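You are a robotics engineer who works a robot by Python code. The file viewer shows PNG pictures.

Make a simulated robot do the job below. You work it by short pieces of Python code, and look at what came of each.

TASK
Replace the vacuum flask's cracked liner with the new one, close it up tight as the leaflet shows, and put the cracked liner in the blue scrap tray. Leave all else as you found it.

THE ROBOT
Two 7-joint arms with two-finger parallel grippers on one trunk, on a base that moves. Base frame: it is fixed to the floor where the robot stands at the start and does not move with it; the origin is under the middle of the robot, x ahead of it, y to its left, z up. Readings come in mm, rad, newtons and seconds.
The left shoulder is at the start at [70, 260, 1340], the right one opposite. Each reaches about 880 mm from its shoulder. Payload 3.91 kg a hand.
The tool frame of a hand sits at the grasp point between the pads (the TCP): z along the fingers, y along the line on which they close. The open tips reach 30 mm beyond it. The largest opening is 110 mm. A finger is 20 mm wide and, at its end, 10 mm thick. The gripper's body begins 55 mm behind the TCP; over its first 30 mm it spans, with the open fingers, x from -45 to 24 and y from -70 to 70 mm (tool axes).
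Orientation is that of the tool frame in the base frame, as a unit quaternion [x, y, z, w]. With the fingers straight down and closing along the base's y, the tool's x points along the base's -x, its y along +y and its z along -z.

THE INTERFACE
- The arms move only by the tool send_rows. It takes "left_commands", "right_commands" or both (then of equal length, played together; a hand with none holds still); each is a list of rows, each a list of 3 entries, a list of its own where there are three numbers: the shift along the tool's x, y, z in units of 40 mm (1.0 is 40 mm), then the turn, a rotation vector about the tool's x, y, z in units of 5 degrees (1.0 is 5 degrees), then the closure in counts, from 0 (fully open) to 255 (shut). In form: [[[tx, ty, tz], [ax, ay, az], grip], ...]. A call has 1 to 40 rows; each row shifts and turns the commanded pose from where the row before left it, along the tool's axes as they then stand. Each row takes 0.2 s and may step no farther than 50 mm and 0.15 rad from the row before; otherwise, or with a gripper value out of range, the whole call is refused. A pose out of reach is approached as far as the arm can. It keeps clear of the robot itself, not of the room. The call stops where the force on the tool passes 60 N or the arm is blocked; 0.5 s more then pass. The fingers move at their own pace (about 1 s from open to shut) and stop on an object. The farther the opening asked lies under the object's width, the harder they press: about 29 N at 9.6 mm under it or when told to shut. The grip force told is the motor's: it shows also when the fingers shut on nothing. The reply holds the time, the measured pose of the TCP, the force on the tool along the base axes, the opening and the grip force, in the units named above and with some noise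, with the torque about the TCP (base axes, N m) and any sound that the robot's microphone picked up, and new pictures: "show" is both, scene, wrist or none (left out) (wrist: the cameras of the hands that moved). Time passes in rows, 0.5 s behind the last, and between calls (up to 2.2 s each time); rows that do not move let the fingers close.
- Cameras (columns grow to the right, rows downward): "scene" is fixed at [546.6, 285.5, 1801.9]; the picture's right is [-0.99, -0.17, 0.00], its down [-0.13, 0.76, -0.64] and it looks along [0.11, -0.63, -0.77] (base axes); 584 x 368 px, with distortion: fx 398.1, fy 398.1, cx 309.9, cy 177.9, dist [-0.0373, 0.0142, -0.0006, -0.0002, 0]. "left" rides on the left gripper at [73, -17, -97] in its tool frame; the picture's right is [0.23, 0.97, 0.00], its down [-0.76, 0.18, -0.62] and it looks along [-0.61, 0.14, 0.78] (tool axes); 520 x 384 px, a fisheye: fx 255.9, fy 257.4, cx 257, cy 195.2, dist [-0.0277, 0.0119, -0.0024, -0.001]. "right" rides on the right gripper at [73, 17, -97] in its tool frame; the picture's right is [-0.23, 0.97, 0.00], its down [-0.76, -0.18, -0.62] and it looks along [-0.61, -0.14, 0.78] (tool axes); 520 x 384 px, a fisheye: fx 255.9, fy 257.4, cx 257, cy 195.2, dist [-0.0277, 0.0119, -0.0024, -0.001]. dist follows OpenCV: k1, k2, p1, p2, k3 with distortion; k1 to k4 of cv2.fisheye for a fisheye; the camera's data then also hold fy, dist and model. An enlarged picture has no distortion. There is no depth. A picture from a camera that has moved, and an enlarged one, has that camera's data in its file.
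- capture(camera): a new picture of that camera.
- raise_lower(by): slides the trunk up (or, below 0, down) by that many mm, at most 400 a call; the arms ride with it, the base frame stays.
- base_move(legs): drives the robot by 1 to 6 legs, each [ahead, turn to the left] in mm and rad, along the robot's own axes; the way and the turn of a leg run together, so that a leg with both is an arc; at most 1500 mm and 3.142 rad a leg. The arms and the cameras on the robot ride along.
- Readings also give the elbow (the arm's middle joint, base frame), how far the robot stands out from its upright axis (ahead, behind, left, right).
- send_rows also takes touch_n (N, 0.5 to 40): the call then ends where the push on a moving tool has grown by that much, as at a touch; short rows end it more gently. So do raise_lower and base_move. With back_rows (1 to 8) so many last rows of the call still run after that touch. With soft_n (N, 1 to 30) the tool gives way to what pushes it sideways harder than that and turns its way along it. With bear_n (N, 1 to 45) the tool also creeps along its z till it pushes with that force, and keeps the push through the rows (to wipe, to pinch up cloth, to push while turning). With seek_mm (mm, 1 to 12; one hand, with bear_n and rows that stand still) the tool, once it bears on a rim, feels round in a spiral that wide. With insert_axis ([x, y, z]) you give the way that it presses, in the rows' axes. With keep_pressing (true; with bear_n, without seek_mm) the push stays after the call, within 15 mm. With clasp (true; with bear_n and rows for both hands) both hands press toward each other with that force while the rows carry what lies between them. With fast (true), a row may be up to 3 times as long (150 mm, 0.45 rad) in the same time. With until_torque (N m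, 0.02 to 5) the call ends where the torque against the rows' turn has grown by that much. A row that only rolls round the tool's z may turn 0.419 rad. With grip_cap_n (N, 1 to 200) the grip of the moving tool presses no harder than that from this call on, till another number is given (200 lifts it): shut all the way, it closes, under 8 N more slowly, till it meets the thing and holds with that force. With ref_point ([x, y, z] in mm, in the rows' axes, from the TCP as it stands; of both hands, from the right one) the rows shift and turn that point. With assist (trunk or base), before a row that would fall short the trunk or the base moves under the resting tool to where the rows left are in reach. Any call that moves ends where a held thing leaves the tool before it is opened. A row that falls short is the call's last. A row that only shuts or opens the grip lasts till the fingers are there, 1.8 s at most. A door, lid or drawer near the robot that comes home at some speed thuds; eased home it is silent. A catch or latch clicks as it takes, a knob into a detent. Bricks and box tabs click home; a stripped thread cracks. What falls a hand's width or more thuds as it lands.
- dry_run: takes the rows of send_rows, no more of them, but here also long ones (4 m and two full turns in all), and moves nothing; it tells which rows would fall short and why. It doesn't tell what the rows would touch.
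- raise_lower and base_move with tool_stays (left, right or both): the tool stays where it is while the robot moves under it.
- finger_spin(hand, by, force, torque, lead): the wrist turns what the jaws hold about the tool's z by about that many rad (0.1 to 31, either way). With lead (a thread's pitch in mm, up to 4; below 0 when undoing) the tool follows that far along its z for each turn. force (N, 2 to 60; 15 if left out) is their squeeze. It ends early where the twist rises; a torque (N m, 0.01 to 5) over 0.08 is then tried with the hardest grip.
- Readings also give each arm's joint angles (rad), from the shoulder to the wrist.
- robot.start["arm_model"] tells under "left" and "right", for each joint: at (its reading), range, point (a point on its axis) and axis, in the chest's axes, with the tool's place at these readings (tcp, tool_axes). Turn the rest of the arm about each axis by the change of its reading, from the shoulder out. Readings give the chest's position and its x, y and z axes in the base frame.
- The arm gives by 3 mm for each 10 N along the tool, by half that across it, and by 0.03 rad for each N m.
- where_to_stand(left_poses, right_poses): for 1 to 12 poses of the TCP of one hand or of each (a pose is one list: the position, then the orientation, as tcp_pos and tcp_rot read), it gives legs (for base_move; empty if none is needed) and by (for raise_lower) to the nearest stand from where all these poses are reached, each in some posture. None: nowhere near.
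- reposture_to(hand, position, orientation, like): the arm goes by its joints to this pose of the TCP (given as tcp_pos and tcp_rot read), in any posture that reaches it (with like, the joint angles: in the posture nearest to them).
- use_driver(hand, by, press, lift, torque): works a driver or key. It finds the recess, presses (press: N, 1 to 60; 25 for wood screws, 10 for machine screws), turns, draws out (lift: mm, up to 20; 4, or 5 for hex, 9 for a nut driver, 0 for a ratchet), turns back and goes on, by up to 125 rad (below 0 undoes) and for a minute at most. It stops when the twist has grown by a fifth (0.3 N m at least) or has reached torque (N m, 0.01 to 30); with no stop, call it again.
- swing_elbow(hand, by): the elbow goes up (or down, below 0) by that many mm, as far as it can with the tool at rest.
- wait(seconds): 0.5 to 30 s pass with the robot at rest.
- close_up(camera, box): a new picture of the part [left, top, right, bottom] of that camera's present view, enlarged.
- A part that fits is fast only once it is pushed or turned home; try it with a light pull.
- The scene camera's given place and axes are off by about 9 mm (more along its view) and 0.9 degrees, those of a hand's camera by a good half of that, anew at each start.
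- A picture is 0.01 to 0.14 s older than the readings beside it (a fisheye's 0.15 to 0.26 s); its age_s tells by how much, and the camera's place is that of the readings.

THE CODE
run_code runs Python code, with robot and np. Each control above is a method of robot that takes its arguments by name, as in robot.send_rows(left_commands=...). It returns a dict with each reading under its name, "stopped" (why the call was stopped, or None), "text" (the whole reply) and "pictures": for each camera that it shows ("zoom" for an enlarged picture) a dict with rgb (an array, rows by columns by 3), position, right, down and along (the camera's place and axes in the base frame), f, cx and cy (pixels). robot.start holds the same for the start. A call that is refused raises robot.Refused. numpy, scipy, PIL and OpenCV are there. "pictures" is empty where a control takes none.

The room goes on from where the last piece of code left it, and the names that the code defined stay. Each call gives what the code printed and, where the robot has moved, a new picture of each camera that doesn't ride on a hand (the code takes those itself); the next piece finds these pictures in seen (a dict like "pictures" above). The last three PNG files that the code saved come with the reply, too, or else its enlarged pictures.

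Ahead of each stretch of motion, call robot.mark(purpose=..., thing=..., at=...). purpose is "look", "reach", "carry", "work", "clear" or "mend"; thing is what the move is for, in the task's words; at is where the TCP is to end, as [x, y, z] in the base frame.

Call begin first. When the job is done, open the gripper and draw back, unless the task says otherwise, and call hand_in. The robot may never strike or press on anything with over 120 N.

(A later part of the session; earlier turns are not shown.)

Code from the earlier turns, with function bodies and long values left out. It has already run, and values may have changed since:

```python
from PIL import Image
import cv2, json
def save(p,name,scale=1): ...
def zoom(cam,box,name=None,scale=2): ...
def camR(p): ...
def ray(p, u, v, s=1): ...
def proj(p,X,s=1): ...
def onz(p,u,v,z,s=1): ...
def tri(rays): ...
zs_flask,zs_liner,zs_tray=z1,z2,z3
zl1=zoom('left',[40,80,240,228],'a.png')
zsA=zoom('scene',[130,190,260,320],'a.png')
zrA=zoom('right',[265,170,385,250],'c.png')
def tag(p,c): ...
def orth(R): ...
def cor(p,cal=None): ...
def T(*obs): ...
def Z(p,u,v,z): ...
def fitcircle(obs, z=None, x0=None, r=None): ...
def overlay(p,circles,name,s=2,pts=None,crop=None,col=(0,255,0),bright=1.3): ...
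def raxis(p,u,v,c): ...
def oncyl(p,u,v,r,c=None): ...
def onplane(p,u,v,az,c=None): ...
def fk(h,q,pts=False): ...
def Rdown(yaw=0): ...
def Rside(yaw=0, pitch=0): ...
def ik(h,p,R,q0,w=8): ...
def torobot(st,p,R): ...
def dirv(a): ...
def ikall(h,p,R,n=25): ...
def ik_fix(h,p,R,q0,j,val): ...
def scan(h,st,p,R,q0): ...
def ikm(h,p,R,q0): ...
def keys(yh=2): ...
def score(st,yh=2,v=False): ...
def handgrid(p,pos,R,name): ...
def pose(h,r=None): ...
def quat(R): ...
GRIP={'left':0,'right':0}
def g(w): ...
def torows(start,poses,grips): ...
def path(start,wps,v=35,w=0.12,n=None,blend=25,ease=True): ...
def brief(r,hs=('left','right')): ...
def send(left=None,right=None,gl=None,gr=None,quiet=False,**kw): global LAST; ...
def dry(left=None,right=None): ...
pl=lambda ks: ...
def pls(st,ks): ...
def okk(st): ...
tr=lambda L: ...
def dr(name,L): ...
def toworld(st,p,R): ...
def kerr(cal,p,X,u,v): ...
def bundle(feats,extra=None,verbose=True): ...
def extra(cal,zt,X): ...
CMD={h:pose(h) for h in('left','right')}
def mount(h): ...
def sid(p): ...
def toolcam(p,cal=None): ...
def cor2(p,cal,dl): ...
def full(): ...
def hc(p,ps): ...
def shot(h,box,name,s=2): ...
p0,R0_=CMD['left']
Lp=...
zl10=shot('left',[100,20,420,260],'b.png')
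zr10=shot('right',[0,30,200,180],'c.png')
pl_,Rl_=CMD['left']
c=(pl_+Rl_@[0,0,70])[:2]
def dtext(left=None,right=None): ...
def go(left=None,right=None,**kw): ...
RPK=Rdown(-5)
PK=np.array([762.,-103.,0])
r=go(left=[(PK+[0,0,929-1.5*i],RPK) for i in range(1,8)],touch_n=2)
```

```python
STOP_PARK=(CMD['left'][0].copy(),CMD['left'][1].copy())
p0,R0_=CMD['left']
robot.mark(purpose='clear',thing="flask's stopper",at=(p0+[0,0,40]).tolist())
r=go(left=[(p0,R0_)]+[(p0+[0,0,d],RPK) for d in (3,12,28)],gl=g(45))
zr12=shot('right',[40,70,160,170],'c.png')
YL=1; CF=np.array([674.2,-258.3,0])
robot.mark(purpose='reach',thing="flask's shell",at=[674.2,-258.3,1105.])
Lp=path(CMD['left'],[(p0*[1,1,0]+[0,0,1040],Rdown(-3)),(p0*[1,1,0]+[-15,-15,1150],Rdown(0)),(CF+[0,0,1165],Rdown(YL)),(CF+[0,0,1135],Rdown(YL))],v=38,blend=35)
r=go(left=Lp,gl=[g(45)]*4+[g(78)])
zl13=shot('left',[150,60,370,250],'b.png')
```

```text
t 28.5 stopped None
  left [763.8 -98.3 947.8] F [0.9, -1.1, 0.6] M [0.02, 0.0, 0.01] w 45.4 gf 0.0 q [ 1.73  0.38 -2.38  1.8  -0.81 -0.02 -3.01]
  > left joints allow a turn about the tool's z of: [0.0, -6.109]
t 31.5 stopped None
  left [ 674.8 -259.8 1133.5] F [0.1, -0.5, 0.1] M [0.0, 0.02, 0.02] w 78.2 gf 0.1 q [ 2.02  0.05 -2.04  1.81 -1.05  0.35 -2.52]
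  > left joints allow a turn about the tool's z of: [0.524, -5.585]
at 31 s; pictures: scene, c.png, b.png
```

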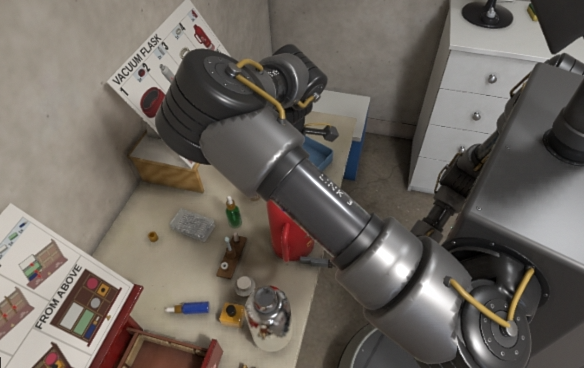

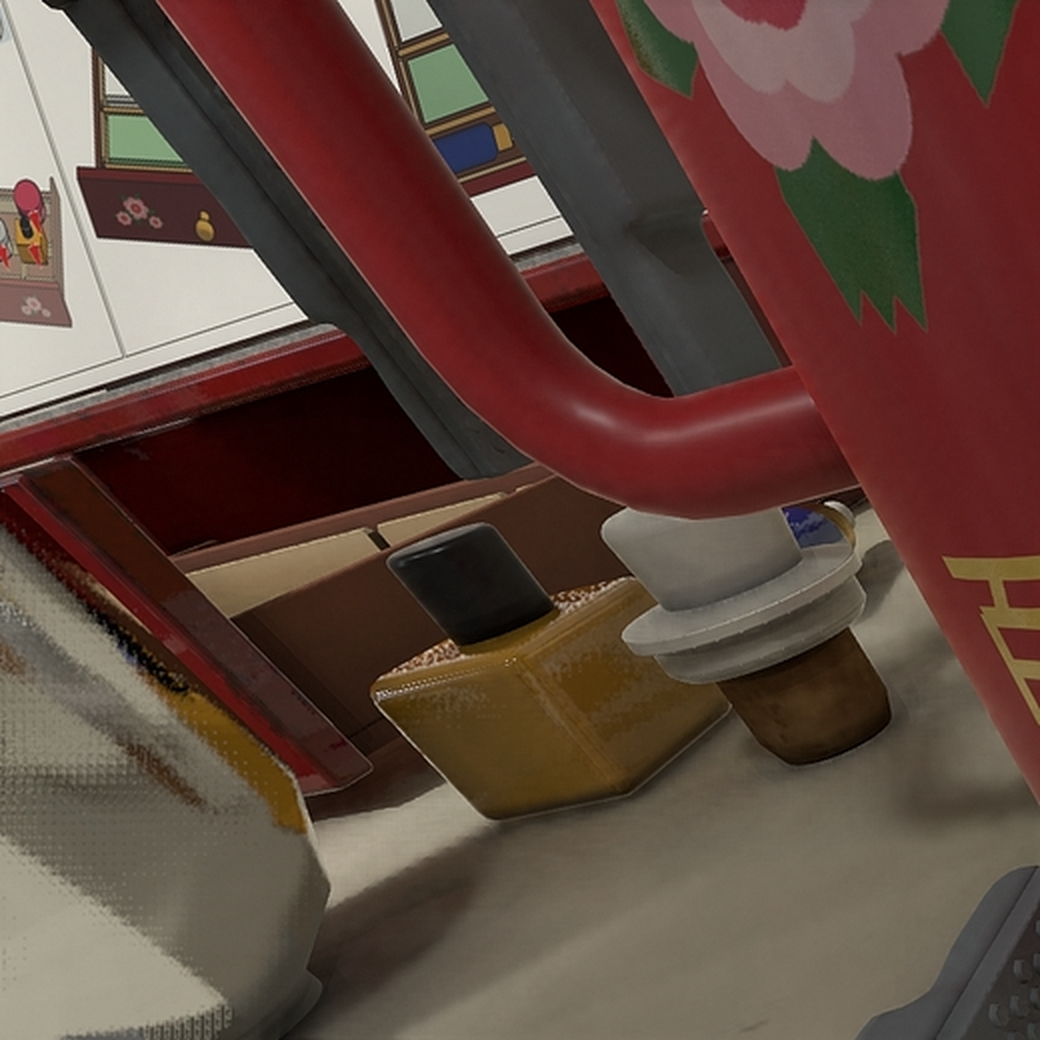

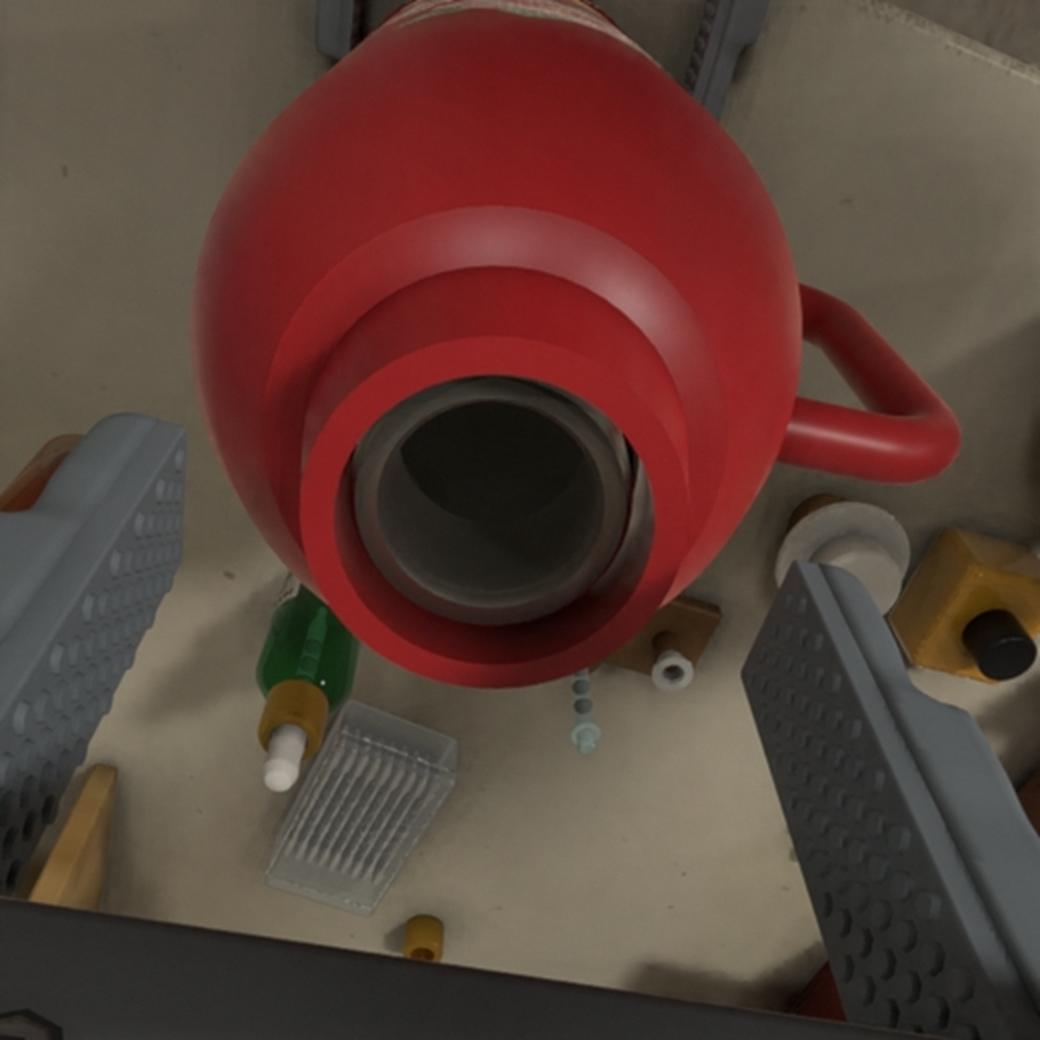

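```python
nt=[(zl13,*q) for q in [(301,500),(325,420),(400,357),(495,337),(590,360),(660,425),(689,520),(665,605),(590,670),(495,689),(400,665),(325,595)]]
ni=[(zl13,*q) for q in [(335,510),(360,440),(420,392),(495,376),(570,394),(630,445),(655,520),(635,590),(570,648),(495,662),(420,643),(355,585)]]
nb=[(zl13,*q) for q in [(305,420),(340,345),(410,286),(497,266),(590,290),(655,355),(682,430)]]
for zz in(1091,1093,1095): print(zz,fitcircle(nt,z=zz,x0=[674,-258,28])[0],fitcircle(ni,z=zz,x0=[674,-258,28])[0])
print(fitcircle(nb,z=1072.2,x0=[674,-258,28]))
lm=[(zl13,*q) for q in [(355,495),(385,415),(495,378),(600,425),(626,500),(590,585),(490,625),(390,580)]]
for zz in(1078,1082,1086): print('liner',zz,fitcircle(lm,z=zz,x0=[674,-258,22])[0])
print(pose('left'),CMD['left'])
a,b=Z(zl13,795,432,1024),Z(zl13,935,450,1022); print(a,b,np.degrees(np.arctan2(*(b-a)[1::-1])))
```

```text
1091 [ 677.   -258.09   27.68] [ 676.83 -258.14   22.61]
1093 [ 675.98 -258.34   27.25] [ 675.81 -258.39   22.26]
1095 [ 674.96 -258.6    26.82] [ 674.79 -258.64   21.91]
(array([ 675.34, -258.79,   29.44]), array([ 0.2, -0.3, -0.1,  0.1,  0.2, -0.2, -0. ]))
liner 1078 [ 679.78 -258.21   20.95]
liner 1082 [ 677.84 -258.67   20.36]
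liner 1086 [ 675.91 -259.13   19.77]
(array([ 674.8, -259.8, 1133.5]), array([[-1.  , -0.02, -0.  ],
       [-0.02,  1.  ,  0.01],
       [ 0.  ,  0.01, -1.  ]])) (array([ 674.2, -258.3, 1135. ]), array([[-1.  , -0.02,  0.  ],
       [-0.02,  1.  ,  0.  ],
       [-0.  ,  0.  , -1.  ]]))
[ 673.79 -196.28 1024.  ] [ 670.79 -165.6  1022.  ] 95.58137338931662
at 31 s; pictures: none, as the robot has not moved
```

```python
YL=2
pn=CMD['left'][0]+[0.5,1.0,-28.5]
robot.mark(purpose='reach',thing="flask's shell",at=pn.tolist())
Lp=path(CMD['left'],[(pn,Rdown(YL))],n=4)
r=go(left=Lp+[Lp[-1]],gl=[g(76),g(74),g(72),g(70),255]); brief(r)
PN=pn.copy(); PN_read=pose('left')
zl14=shot('left',[150,60,370,250],'b.png'); zr14=shot('right',[130,70,400,230],'a.png')
```

```text
t 33.6 stopped None
  left [ 675.6 -258.7 1105.5] F [-0.6, -0.2, -0.6] M [0.02, 0.0, 0.02] w 60.5 gf 28.5 q [ 1.97  0.05 -2.06  1.8  -1.03  0.29 -2.52]
  > left joints allow a turn about the tool's z of: [0.524, -5.585]
t 33.6 stopped None
  left [ 675.6 -258.7 1105.5] F [-0.6, -0.2, -0.6] M [0.02, 0.0, 0.02] w 60.5 gf 28.5 q [ 1.97  0.05 -2.06  1.8  -1.03  0.29 -2.52]
  right [ 619.1 -259.8  861.4] F [1.5, -1.9, -0.9] M [-0.01, -0.03, -0.05] w 100.5 gf 28.0 q [ 0.26  0.21 -1.59  1.41  1.05 -0.09 -2.69]
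  > left joints allow a turn about the tool's z of: [0.524, -5.585]
at 34 s; pictures: scene, b.png, a.png
```

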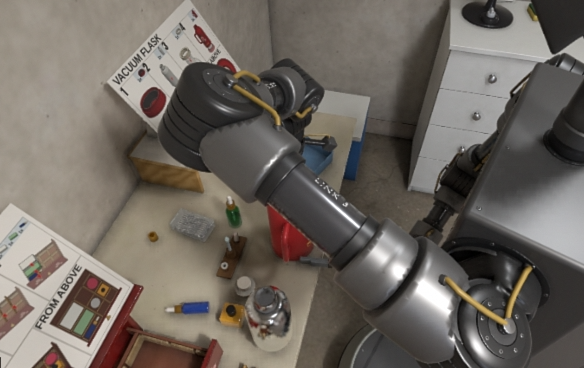

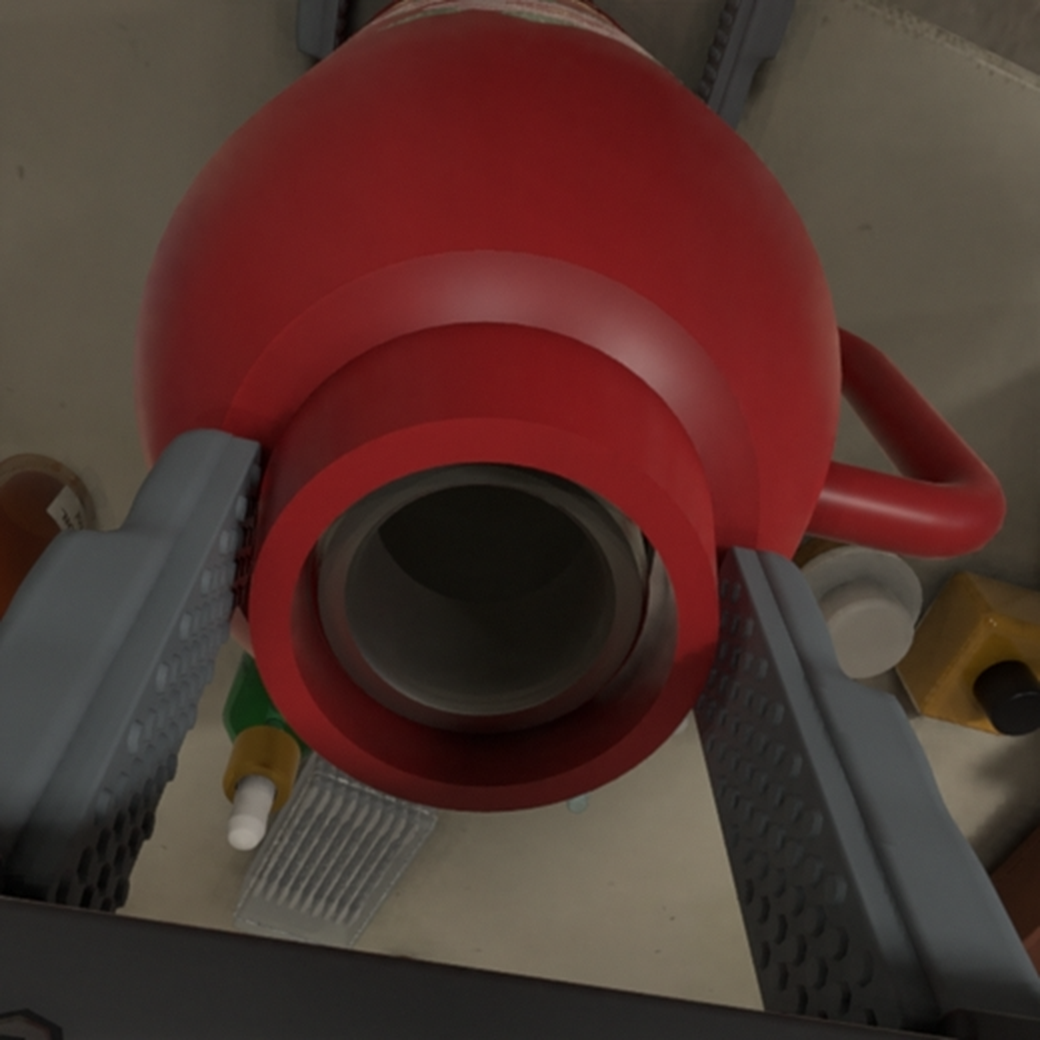

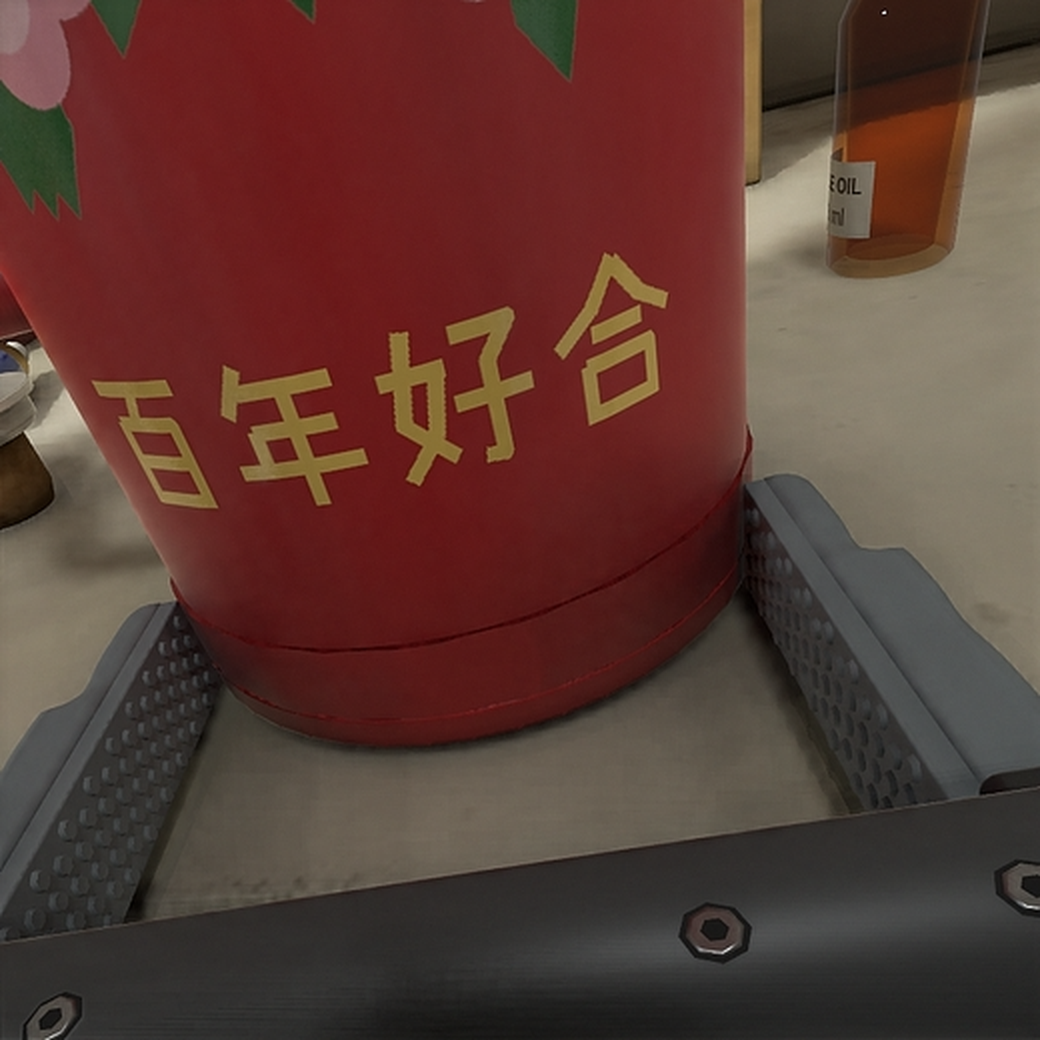

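```python
robot.mark(purpose='work',thing="flask's shell",at=(PN+[0,0,6]).tolist())
PITCH=4.0
def spin(a0,a1,z0,step,ease=True):
    n=int(np.ceil(abs(a1-a0)/step))+(1 if ease else 0); wt=np.ones(n)
    if ease and n>=3: wt[0]=wt[-1]=0.5
    A=a0+(a1-a0)*np.cumsum(wt)/wt.sum()
    return [(np.array([PN[0],PN[1],z0+(a-a0)/360*PITCH]),Rdown(a)) for a in A]
r=go(left=spin(YL,YL+20,PN[2],3),until_torque=1.3); brief(r)
zl15=shot('left',[150,60,370,250],'b.png'); zr15=shot('right',[130,70,400,230],'a.png')
def yawof(R): return np.degrees(np.arctan2(-R[0,1],R[1,1]))
print(yawof(pose('left')[1]))
```

```text
t 36.4 stopped None
  left [ 674.5 -259.4 1107.2] F [1.3, 2.3, 5.3] M [0.03, 0.02, -0.71] w 58.8 gf 24.6 q [ 1.94  0.06 -2.02  1.8  -1.08  0.28 -2.2 ]
  > left joints allow a turn about the tool's z of: [0.873, -5.236]
t 36.4 stopped None
  left [ 674.5 -259.4 1107.2] F [1.3, 2.3, 5.3] M [0.03, 0.02, -0.71] w 58.8 gf 24.6 q [ 1.94  0.06 -2.02  1.8  -1.08  0.28 -2.2 ]
  right [ 618.4 -259.7  863.2] F [-1.1, -2.2, -0.2] M [0.05, 0.03, 0.5] w 100.3 gf 27.9 q [ 0.26  0.22 -1.59  1.41  1.04 -0.08 -2.68]
  > left joints allow a turn about the tool's z of: [0.873, -5.236]
20.6197805127417
at 36 s; pictures: scene, b.png, a.png
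```

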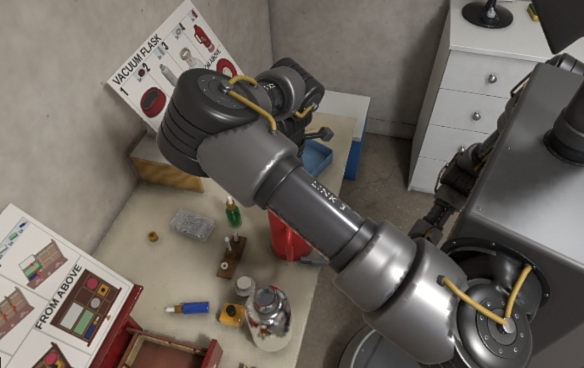

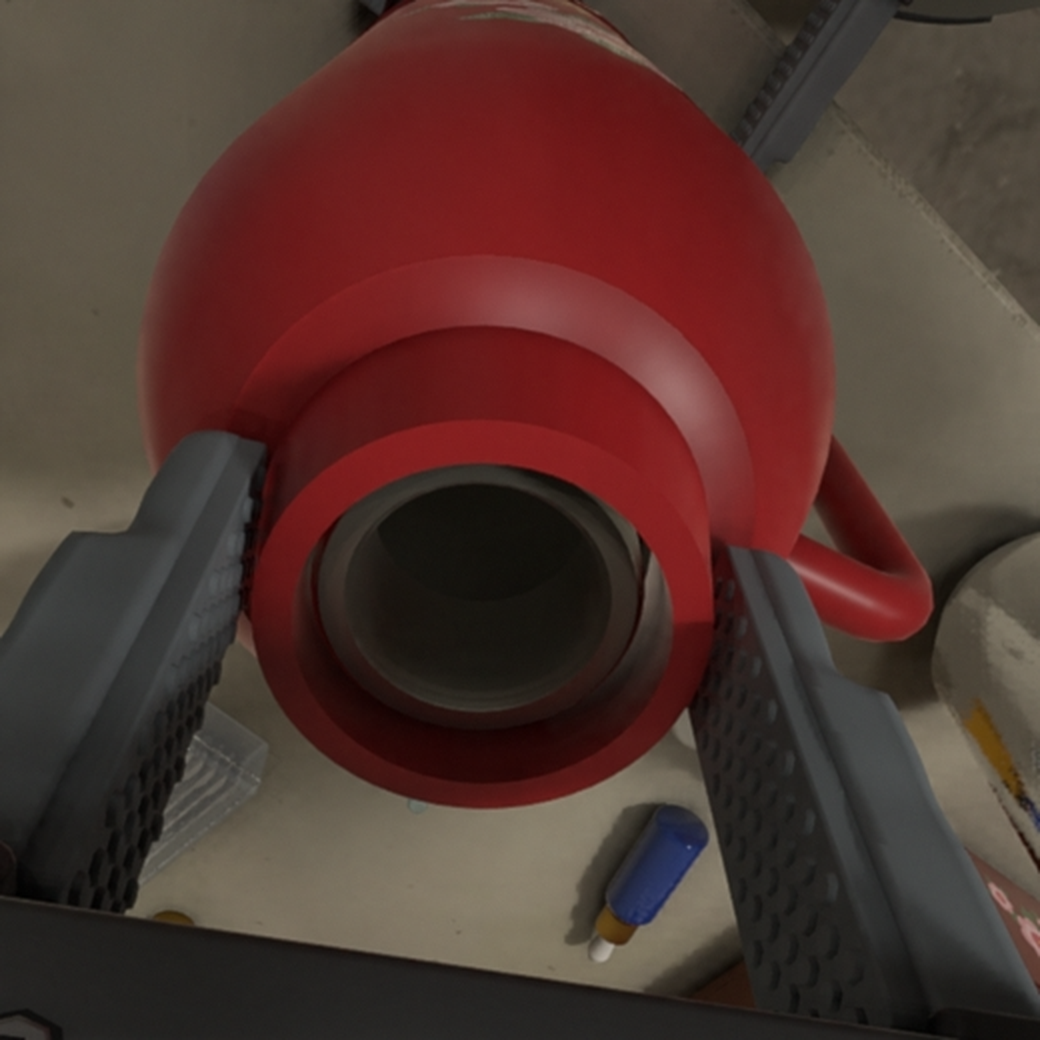

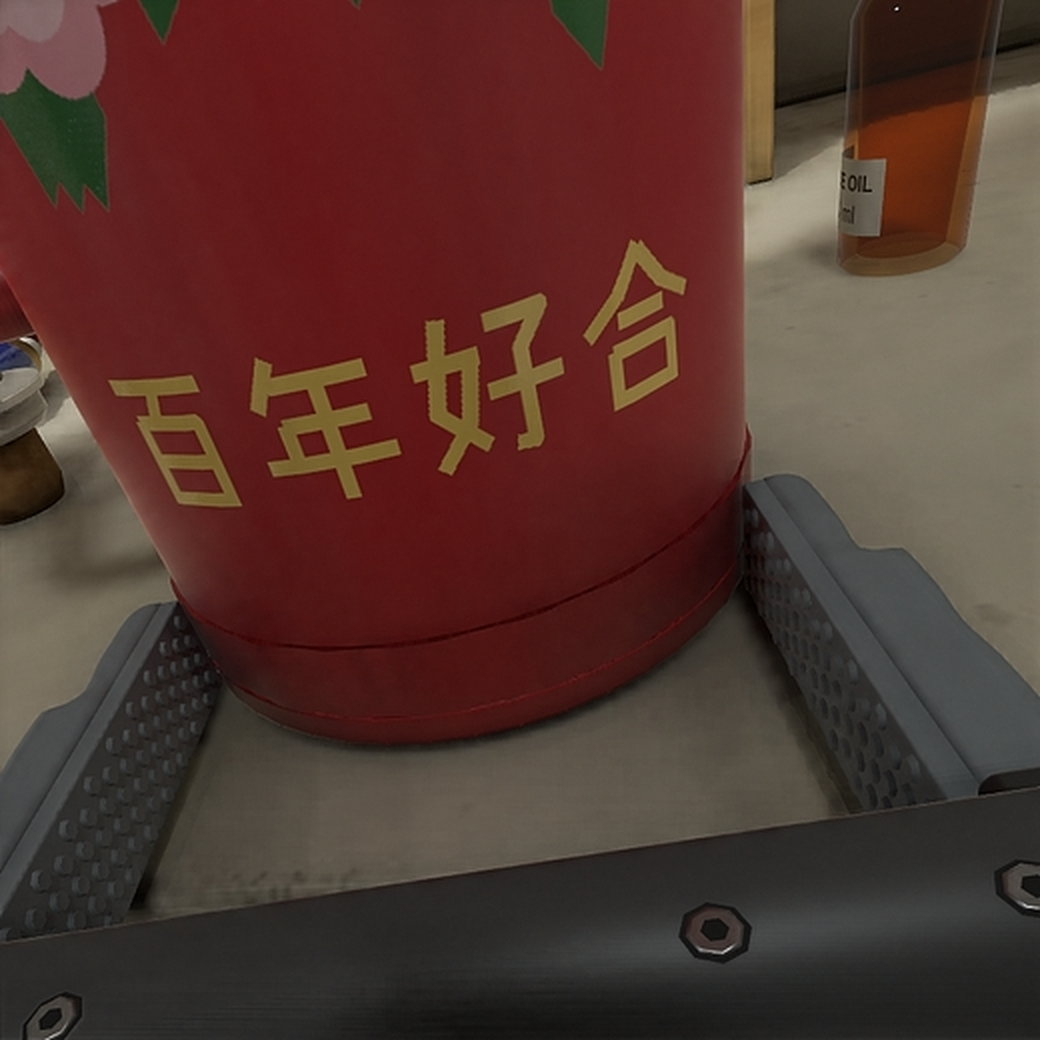

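```python
import matplotlib; matplotlib.use('Agg'); import matplotlib.pyplot as plt
c0=np.array([668.0,-258.0])
def hyp(p,u,v,c,zs):
    o,d=ray(cor(p),u,v,2); t=(zs-o[2])/d[2]; return np.linalg.norm(o[:2]+t[:,None]*d[:2]-c,axis=1)
zs_=np.arange(990,1100,1.)
plt.figure(figsize=(8,8))
for p,pts,col in [(zrA,[(545,350),(565,410),(600,465),(650,510),(700,540),(750,565),(800,577)],'r'),(zl1,[(300,470),(280,486),(262,510),(252,535),(250,555),(254,578)],'g'),(zs_flask,[(397,270),(398,235),(410,200),(435,165),(460,138),(756,270),(752,225),(738,190),(712,152),(690,130)],'b')]:
    for u,v in pts: plt.plot(hyp(p,u,v,c0,zs_),zs_,col,lw=0.6)
for u,v in [(195,320),(205,240),(245,165),(300,100),(802,330),(785,240),(740,150)]: plt.plot(hyp(zl13,u,v,np.array([675.3,-258.6]),zs_),zs_,'k',lw=0.6)
plt.xlim(20,65); plt.gca().set_aspect(1); plt.grid(); plt.savefig('c.png',dpi=110)
for zz in (1062,1066,1070): print(zz,fitcircle([(zl13,*q) for q in [(268,400),(305,295),(390,228),(497,206),(610,235),(690,315),(722,420)]],z=zz,x0=[674,-258,36]))
def crop(p,box,s):
    im=Image.fromarray(np.clip(p['rgb']*2.0,0,255).astype(np.uint8)).crop(box); return np.array(im.resize((im.width*s,im.height*s),Image.LANCZOS))
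Image.fromarray(np.vstack([crop(z,(70,220,400,385),3) for z in(zr14,zr15)])).save('a.png')
```

```text
Traceback (most recent call last):
  File "code48", line 2, in <module>
    import matplotlib; matplotlib.use('Agg'); import matplotlib.pyplot as plt
    ^^^^^^^^^^^^^^^^^
ModuleNotFoundError: No module named 'matplotlib'
at 36 s; pictures: none, as the robot has not moved
```

```python
c0=np.array([668.0,-258.0])
def hyp(p,u,v,c,zs):
    o,d=ray(cor(p),u,v,2); t=(zs-o[2])/d[2]; return np.linalg.norm(o[:2]+t[:,None]*d[:2]-c,axis=1)
zs_=np.arange(1010,1076,5.)
print(zs_)
for p,pts,c in [(zrA,[(545,350),(565,410),(600,465),(650,510),(700,540),(750,565),(800,577)],c0),(zl1,[(300,470),(280,486),(262,510),(252,535),(250,555),(254,578)],c0),(zs_flask,[(397,270),(398,235),(410,200),(435,165),(460,138)],c0),(zs_flask,[(756,270),(752,225),(738,190),(712,152),(690,130)],c0),(zl13,[(195,320),(205,240),(245,165),(300,100),(215,440),(260,530)],np.array([675.3,-258.6])),(zl13,[(802,330),(785,240),(740,150),(760,500),(700,575)],np.array([675.3,-258.6]))]:
    print(np.min([hyp(p,u,v,c,zs_) for u,v in pts],0).round(1))
for zz in (1062,1066,1070): print(zz,fitcircle([(zl13,*q) for q in [(268,400),(305,295),(390,228),(497,206),(610,235),(690,315),(722,420)]],z=zz,x0=[674,-258,36]))
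def crop(p,box,s):
    im=Image.fromarray(np.clip(p['rgb']*2.0,0,255).astype(np.uint8)).crop(box); return np.array(im.resize((im.width*s,im.height*s),Image.LANCZOS))
Image.fromarray(np.vstack([crop(z,(70,220,400,385),3) for z in(zr14,zr15)])).save('a.png')
zb=shot('right',[190,160,300,215],'b.png')
```

```text
[1010. 1015. 1020. 1025. 1030. 1035. 1040. 1045. 1050. 1055. 1060. 1065. 1070. 1075.]
[58.2 58.6 59.2 59.  58.4 57.1 55.1 52.6 50.2 47.1 43.3 39.9 37.  34.8]
[58.3 57.1 56.3 56.  55.1 54.3 52.5 50.8 48.4 45.6 41.9 37.6 34.  31.1]
[58.9 57.7 56.8 56.1 55.6 55.3 54.1 51.6 49.2 46.5 43.6 41.  38.6 36.6]
[58.7 57.9 57.4 57.2 57.1 56.8 55.4 53.7 51.5 48.9 46.3 43.9 41.8 40. ]
[54.7 54.6 54.5 54.5 54.4 54.3 53.4 51.6 49.7 47.4 45.1 42.9 40.9 38.9]
[56.6 56.2 55.9 55.6 55.3 55.  54.6 53.5 51.  48.3 45.7 43.1 40.6 38.2]
1062 (array([ 677.52, -258.34,   37.49]), array([-0.2,  0.3, -0. , -0.2,  0.1, -0.1,  0.1]))
1066 (array([ 675.84, -258.75,   36.54]), array([-0.2,  0.3, -0. , -0.2,  0.1, -0.1,  0.1]))
1070 (array([ 674.16, -259.15,   35.59]), array([-0.2,  0.3, -0. , -0.2,  0.1, -0.1,  0.1]))
at 36 s; pictures: a.png, b.png
```

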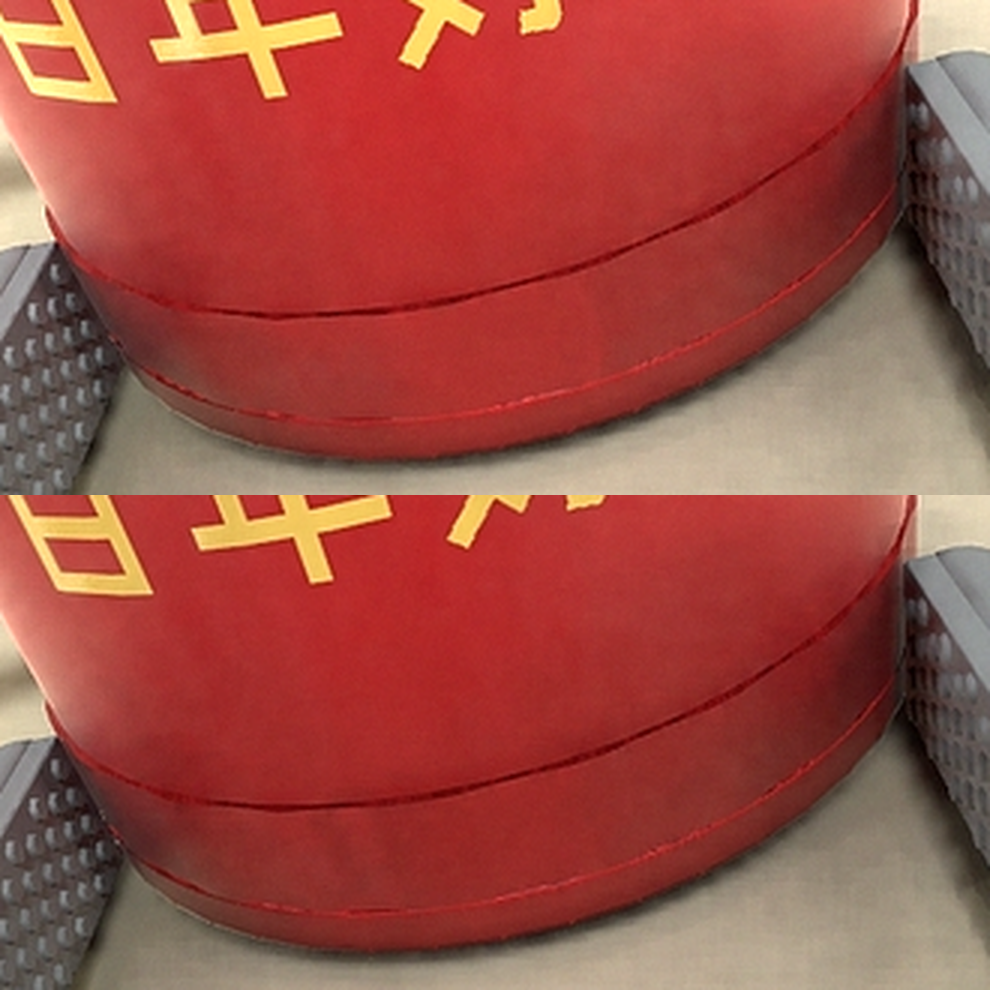

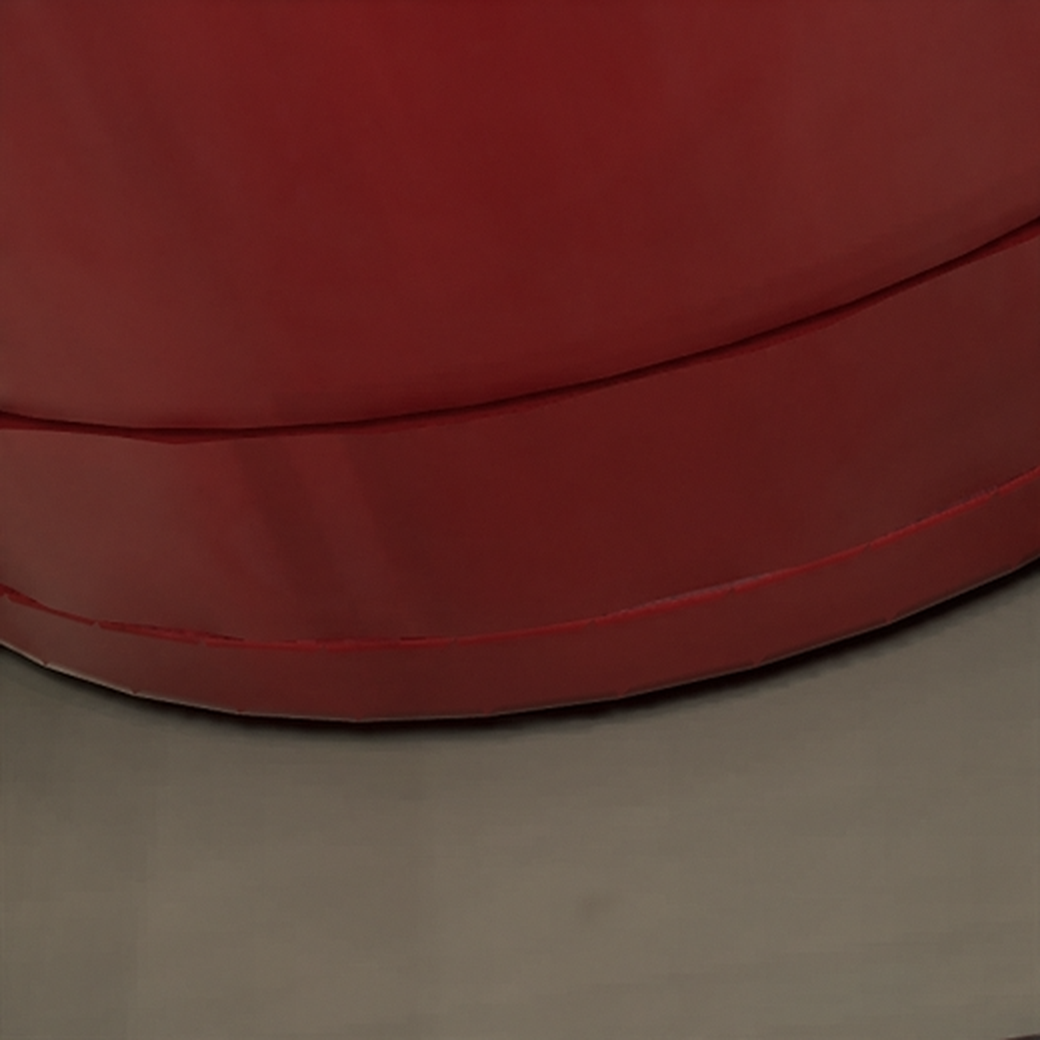

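```python
def unwrap(p,c,az=(135,245),zr=(848,915),r=56.5,res=9):
    A=np.radians(np.arange(az[0],az[1],1/res)); Zs=np.arange(zr[1],zr[0],-1/6)
    AA,ZZ=np.meshgrid(A,Zs); X=np.stack([c[0]+r*np.cos(AA),c[1]+r*np.sin(AA),ZZ],-1).reshape(-1,3)
    uv=proj(cor(p),X).astype(np.float32).reshape(AA.shape+(2,))
    im=cv2.remap(p['rgb'],uv[...,0],uv[...,1],cv2.INTER_CUBIC)
    return np.clip(im*2.2,0,255).astype(np.uint8)
def seamc(p,pts): return fitcircle([(p,*q) for q in pts],z=872,x0=[674,-258,57])[0]
sp=[(172,587),(200,620),(260,643),(340,651),(440,642),(550,609),(650,562),(720,506),(750,458)]
c14=seamc(zr14,sp); c15=seamc(zr15,[(u,v-3) for u,v in sp]); print(c14,c15)
Image.fromarray(np.vstack([unwrap(zr14,c14),unwrap(zr15,c15)])).save('a.png')
```

```text
[ 675.17 -258.3    56.58] [ 679.55 -256.49   58.39]
at 36 s; pictures: a.png
```

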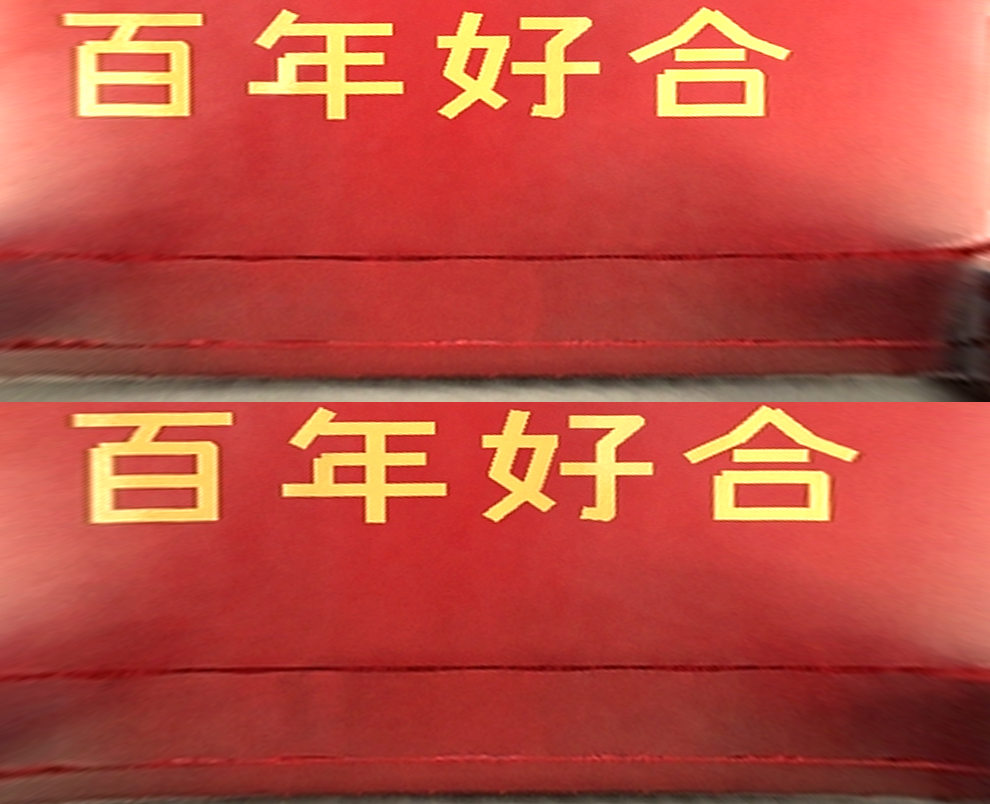

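```python
robot.mark(purpose='mend',thing="flask's shell",at=[float(PN[0]),float(PN[1]),1071.])
p0,R0_=CMD['left']; YW=-16
pw=np.array([PN[0],PN[1],PN[2]-34.5])
Lp=[(p0,R0_)]+path(CMD['left'],[(pw,Rdown(YW))],n=6,w=0.14)
r=go(left=Lp,gl=0,touch_n=8)
zl16=shot('left',[100,40,420,280],'b.png')
```

```text
Traceback (most recent call last):
  File "code51", line 6, in <module>
    r=go(left=Lp,gl=0,touch_n=8)
  File "code43", line 5, in go
    return send(left=left,right=right,**kw)
  File "code19", line 51, in send
    r=getattr(robot,'send_rows')(**a,**kw); LAST=r
Refused: row 4 steps farther than a row can; nothing moved
at 36 s; pictures: scene
```

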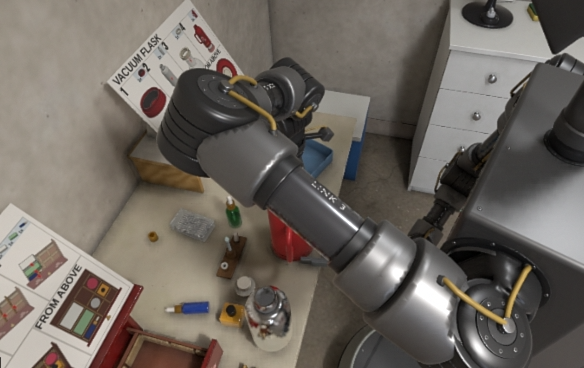

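```python
Lp=[(p0,R0_)]+path(CMD['left'],[(pw,Rdown(YW))],n=7)
r=go(left=Lp,gl=0); brief(r,['right'])
zl16=shot('left',[100,40,420,280],'b.png'); zs16=shot('scene',[255,170,345,270],'a.png')
```

```text
t 39.2 stopped None
  left [ 674.2 -258.  1071.3] F [0.1, 2.8, 5.1] M [0.04, -0.02, -0.02] w 110.2 gf 0.1 q [ 1.92  0.02 -2.12  1.79 -0.98  0.23 -2.82]
  > left joints allow a turn about the tool's z of: [0.175, -5.934]
t 39.2 stopped None
  right [ 619.3 -260.3  862.6] F [-0.2, -0.8, 0.5] M [-0.04, 0.07, -0.05] w 100.3 gf 28.0 q [ 0.26  0.21 -1.59  1.41  1.05 -0.09 -2.69]
  > left joints allow a turn about the tool's z of: [0.175, -5.934]
at 39 s; pictures: scene, b.png, a.png
```

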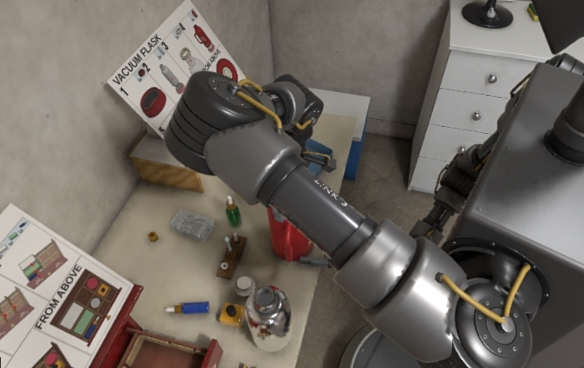

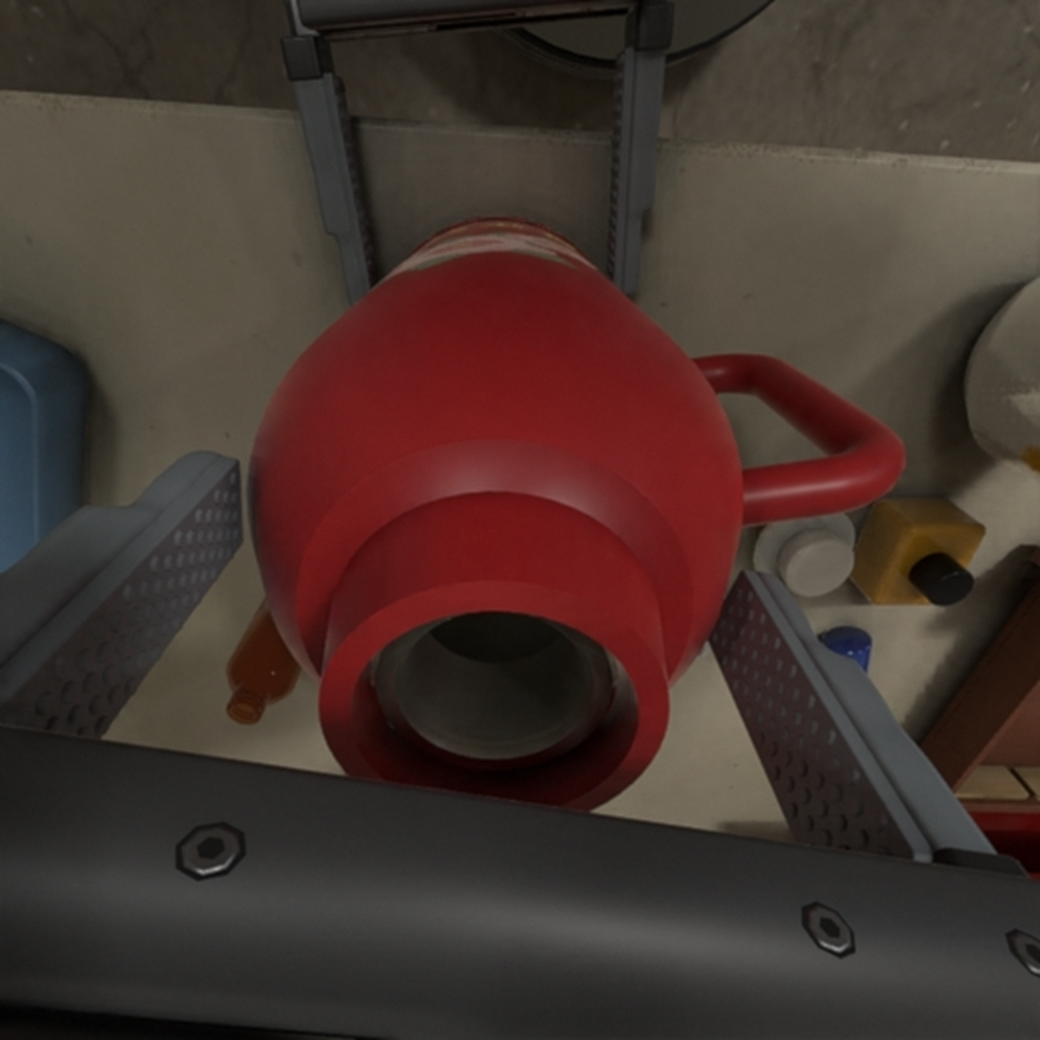

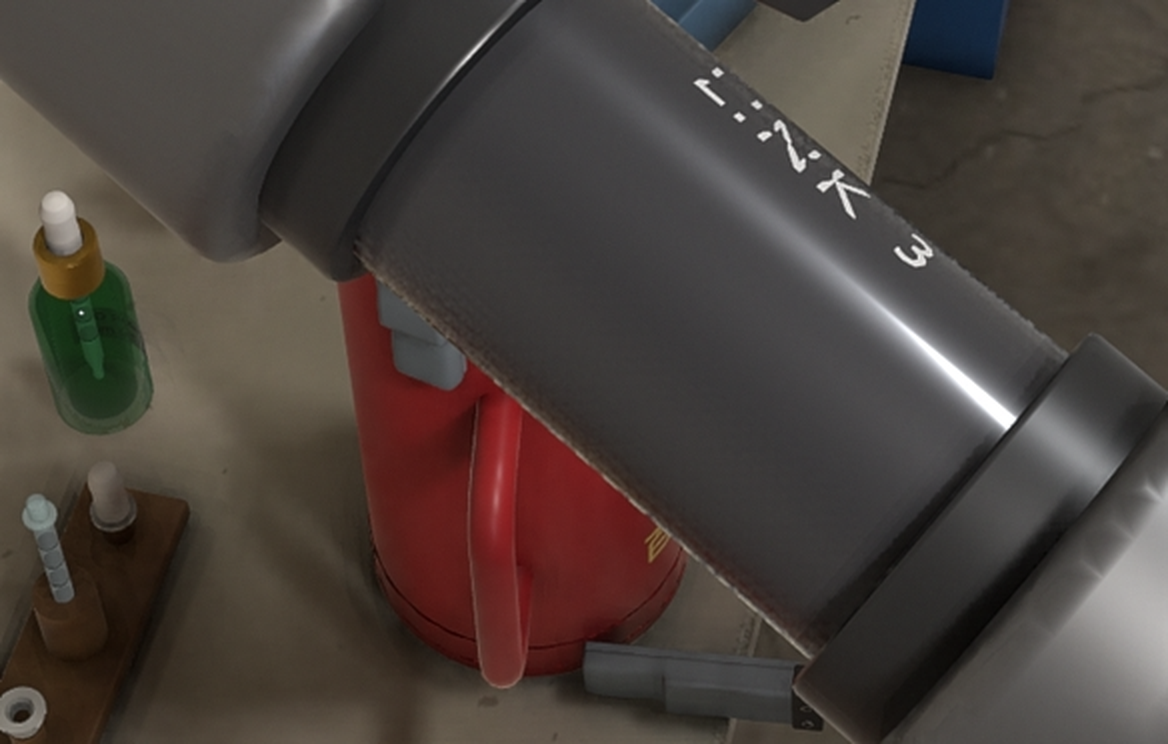

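```python
robot.mark(purpose='work',thing="flask's shell",at=[float(PN[0]),float(PN[1]),1075.])
PN[1]+=0.6
pw=np.array([PN[0],PN[1],CMD['left'][0][2]])
Lp=[(pw,Rdown(YW))]*4+spin(YW,YW+30,pw[2],4)
r=go(left=Lp,gl=255,bear_n=28,until_torque=2.5); brief(r,['right']); print(yawof(pose('left')[1]))
zl17=shot('left',[100,40,420,280],'b.png'); zr17=shot('right',[130,70,400,230],'a.png')
```

```text
t 42.6 stopped None
  left [ 674.4 -258.7 1070.8] F [0.9, 0.6, 29.4] M [0.3, -0.08, -0.11] w 109.2 gf 26.6 q [ 1.87  0.04 -2.06  1.77 -1.06  0.21 -2.33]
  > left joints allow a turn about the tool's z of: [0.698, -5.411]
t 42.6 stopped None
  right [ 618.8 -260.5  862.6] F [2.3, -3.4, 0.0] M [0.01, 0.1, 0.15] w 100.2 gf 27.7 q [ 0.26  0.21 -1.59  1.41  1.04 -0.09 -2.68]
  > left joints allow a turn about the tool's z of: [0.698, -5.411]
13.781746260668006
at 43 s; pictures: scene, b.png, a.png
```

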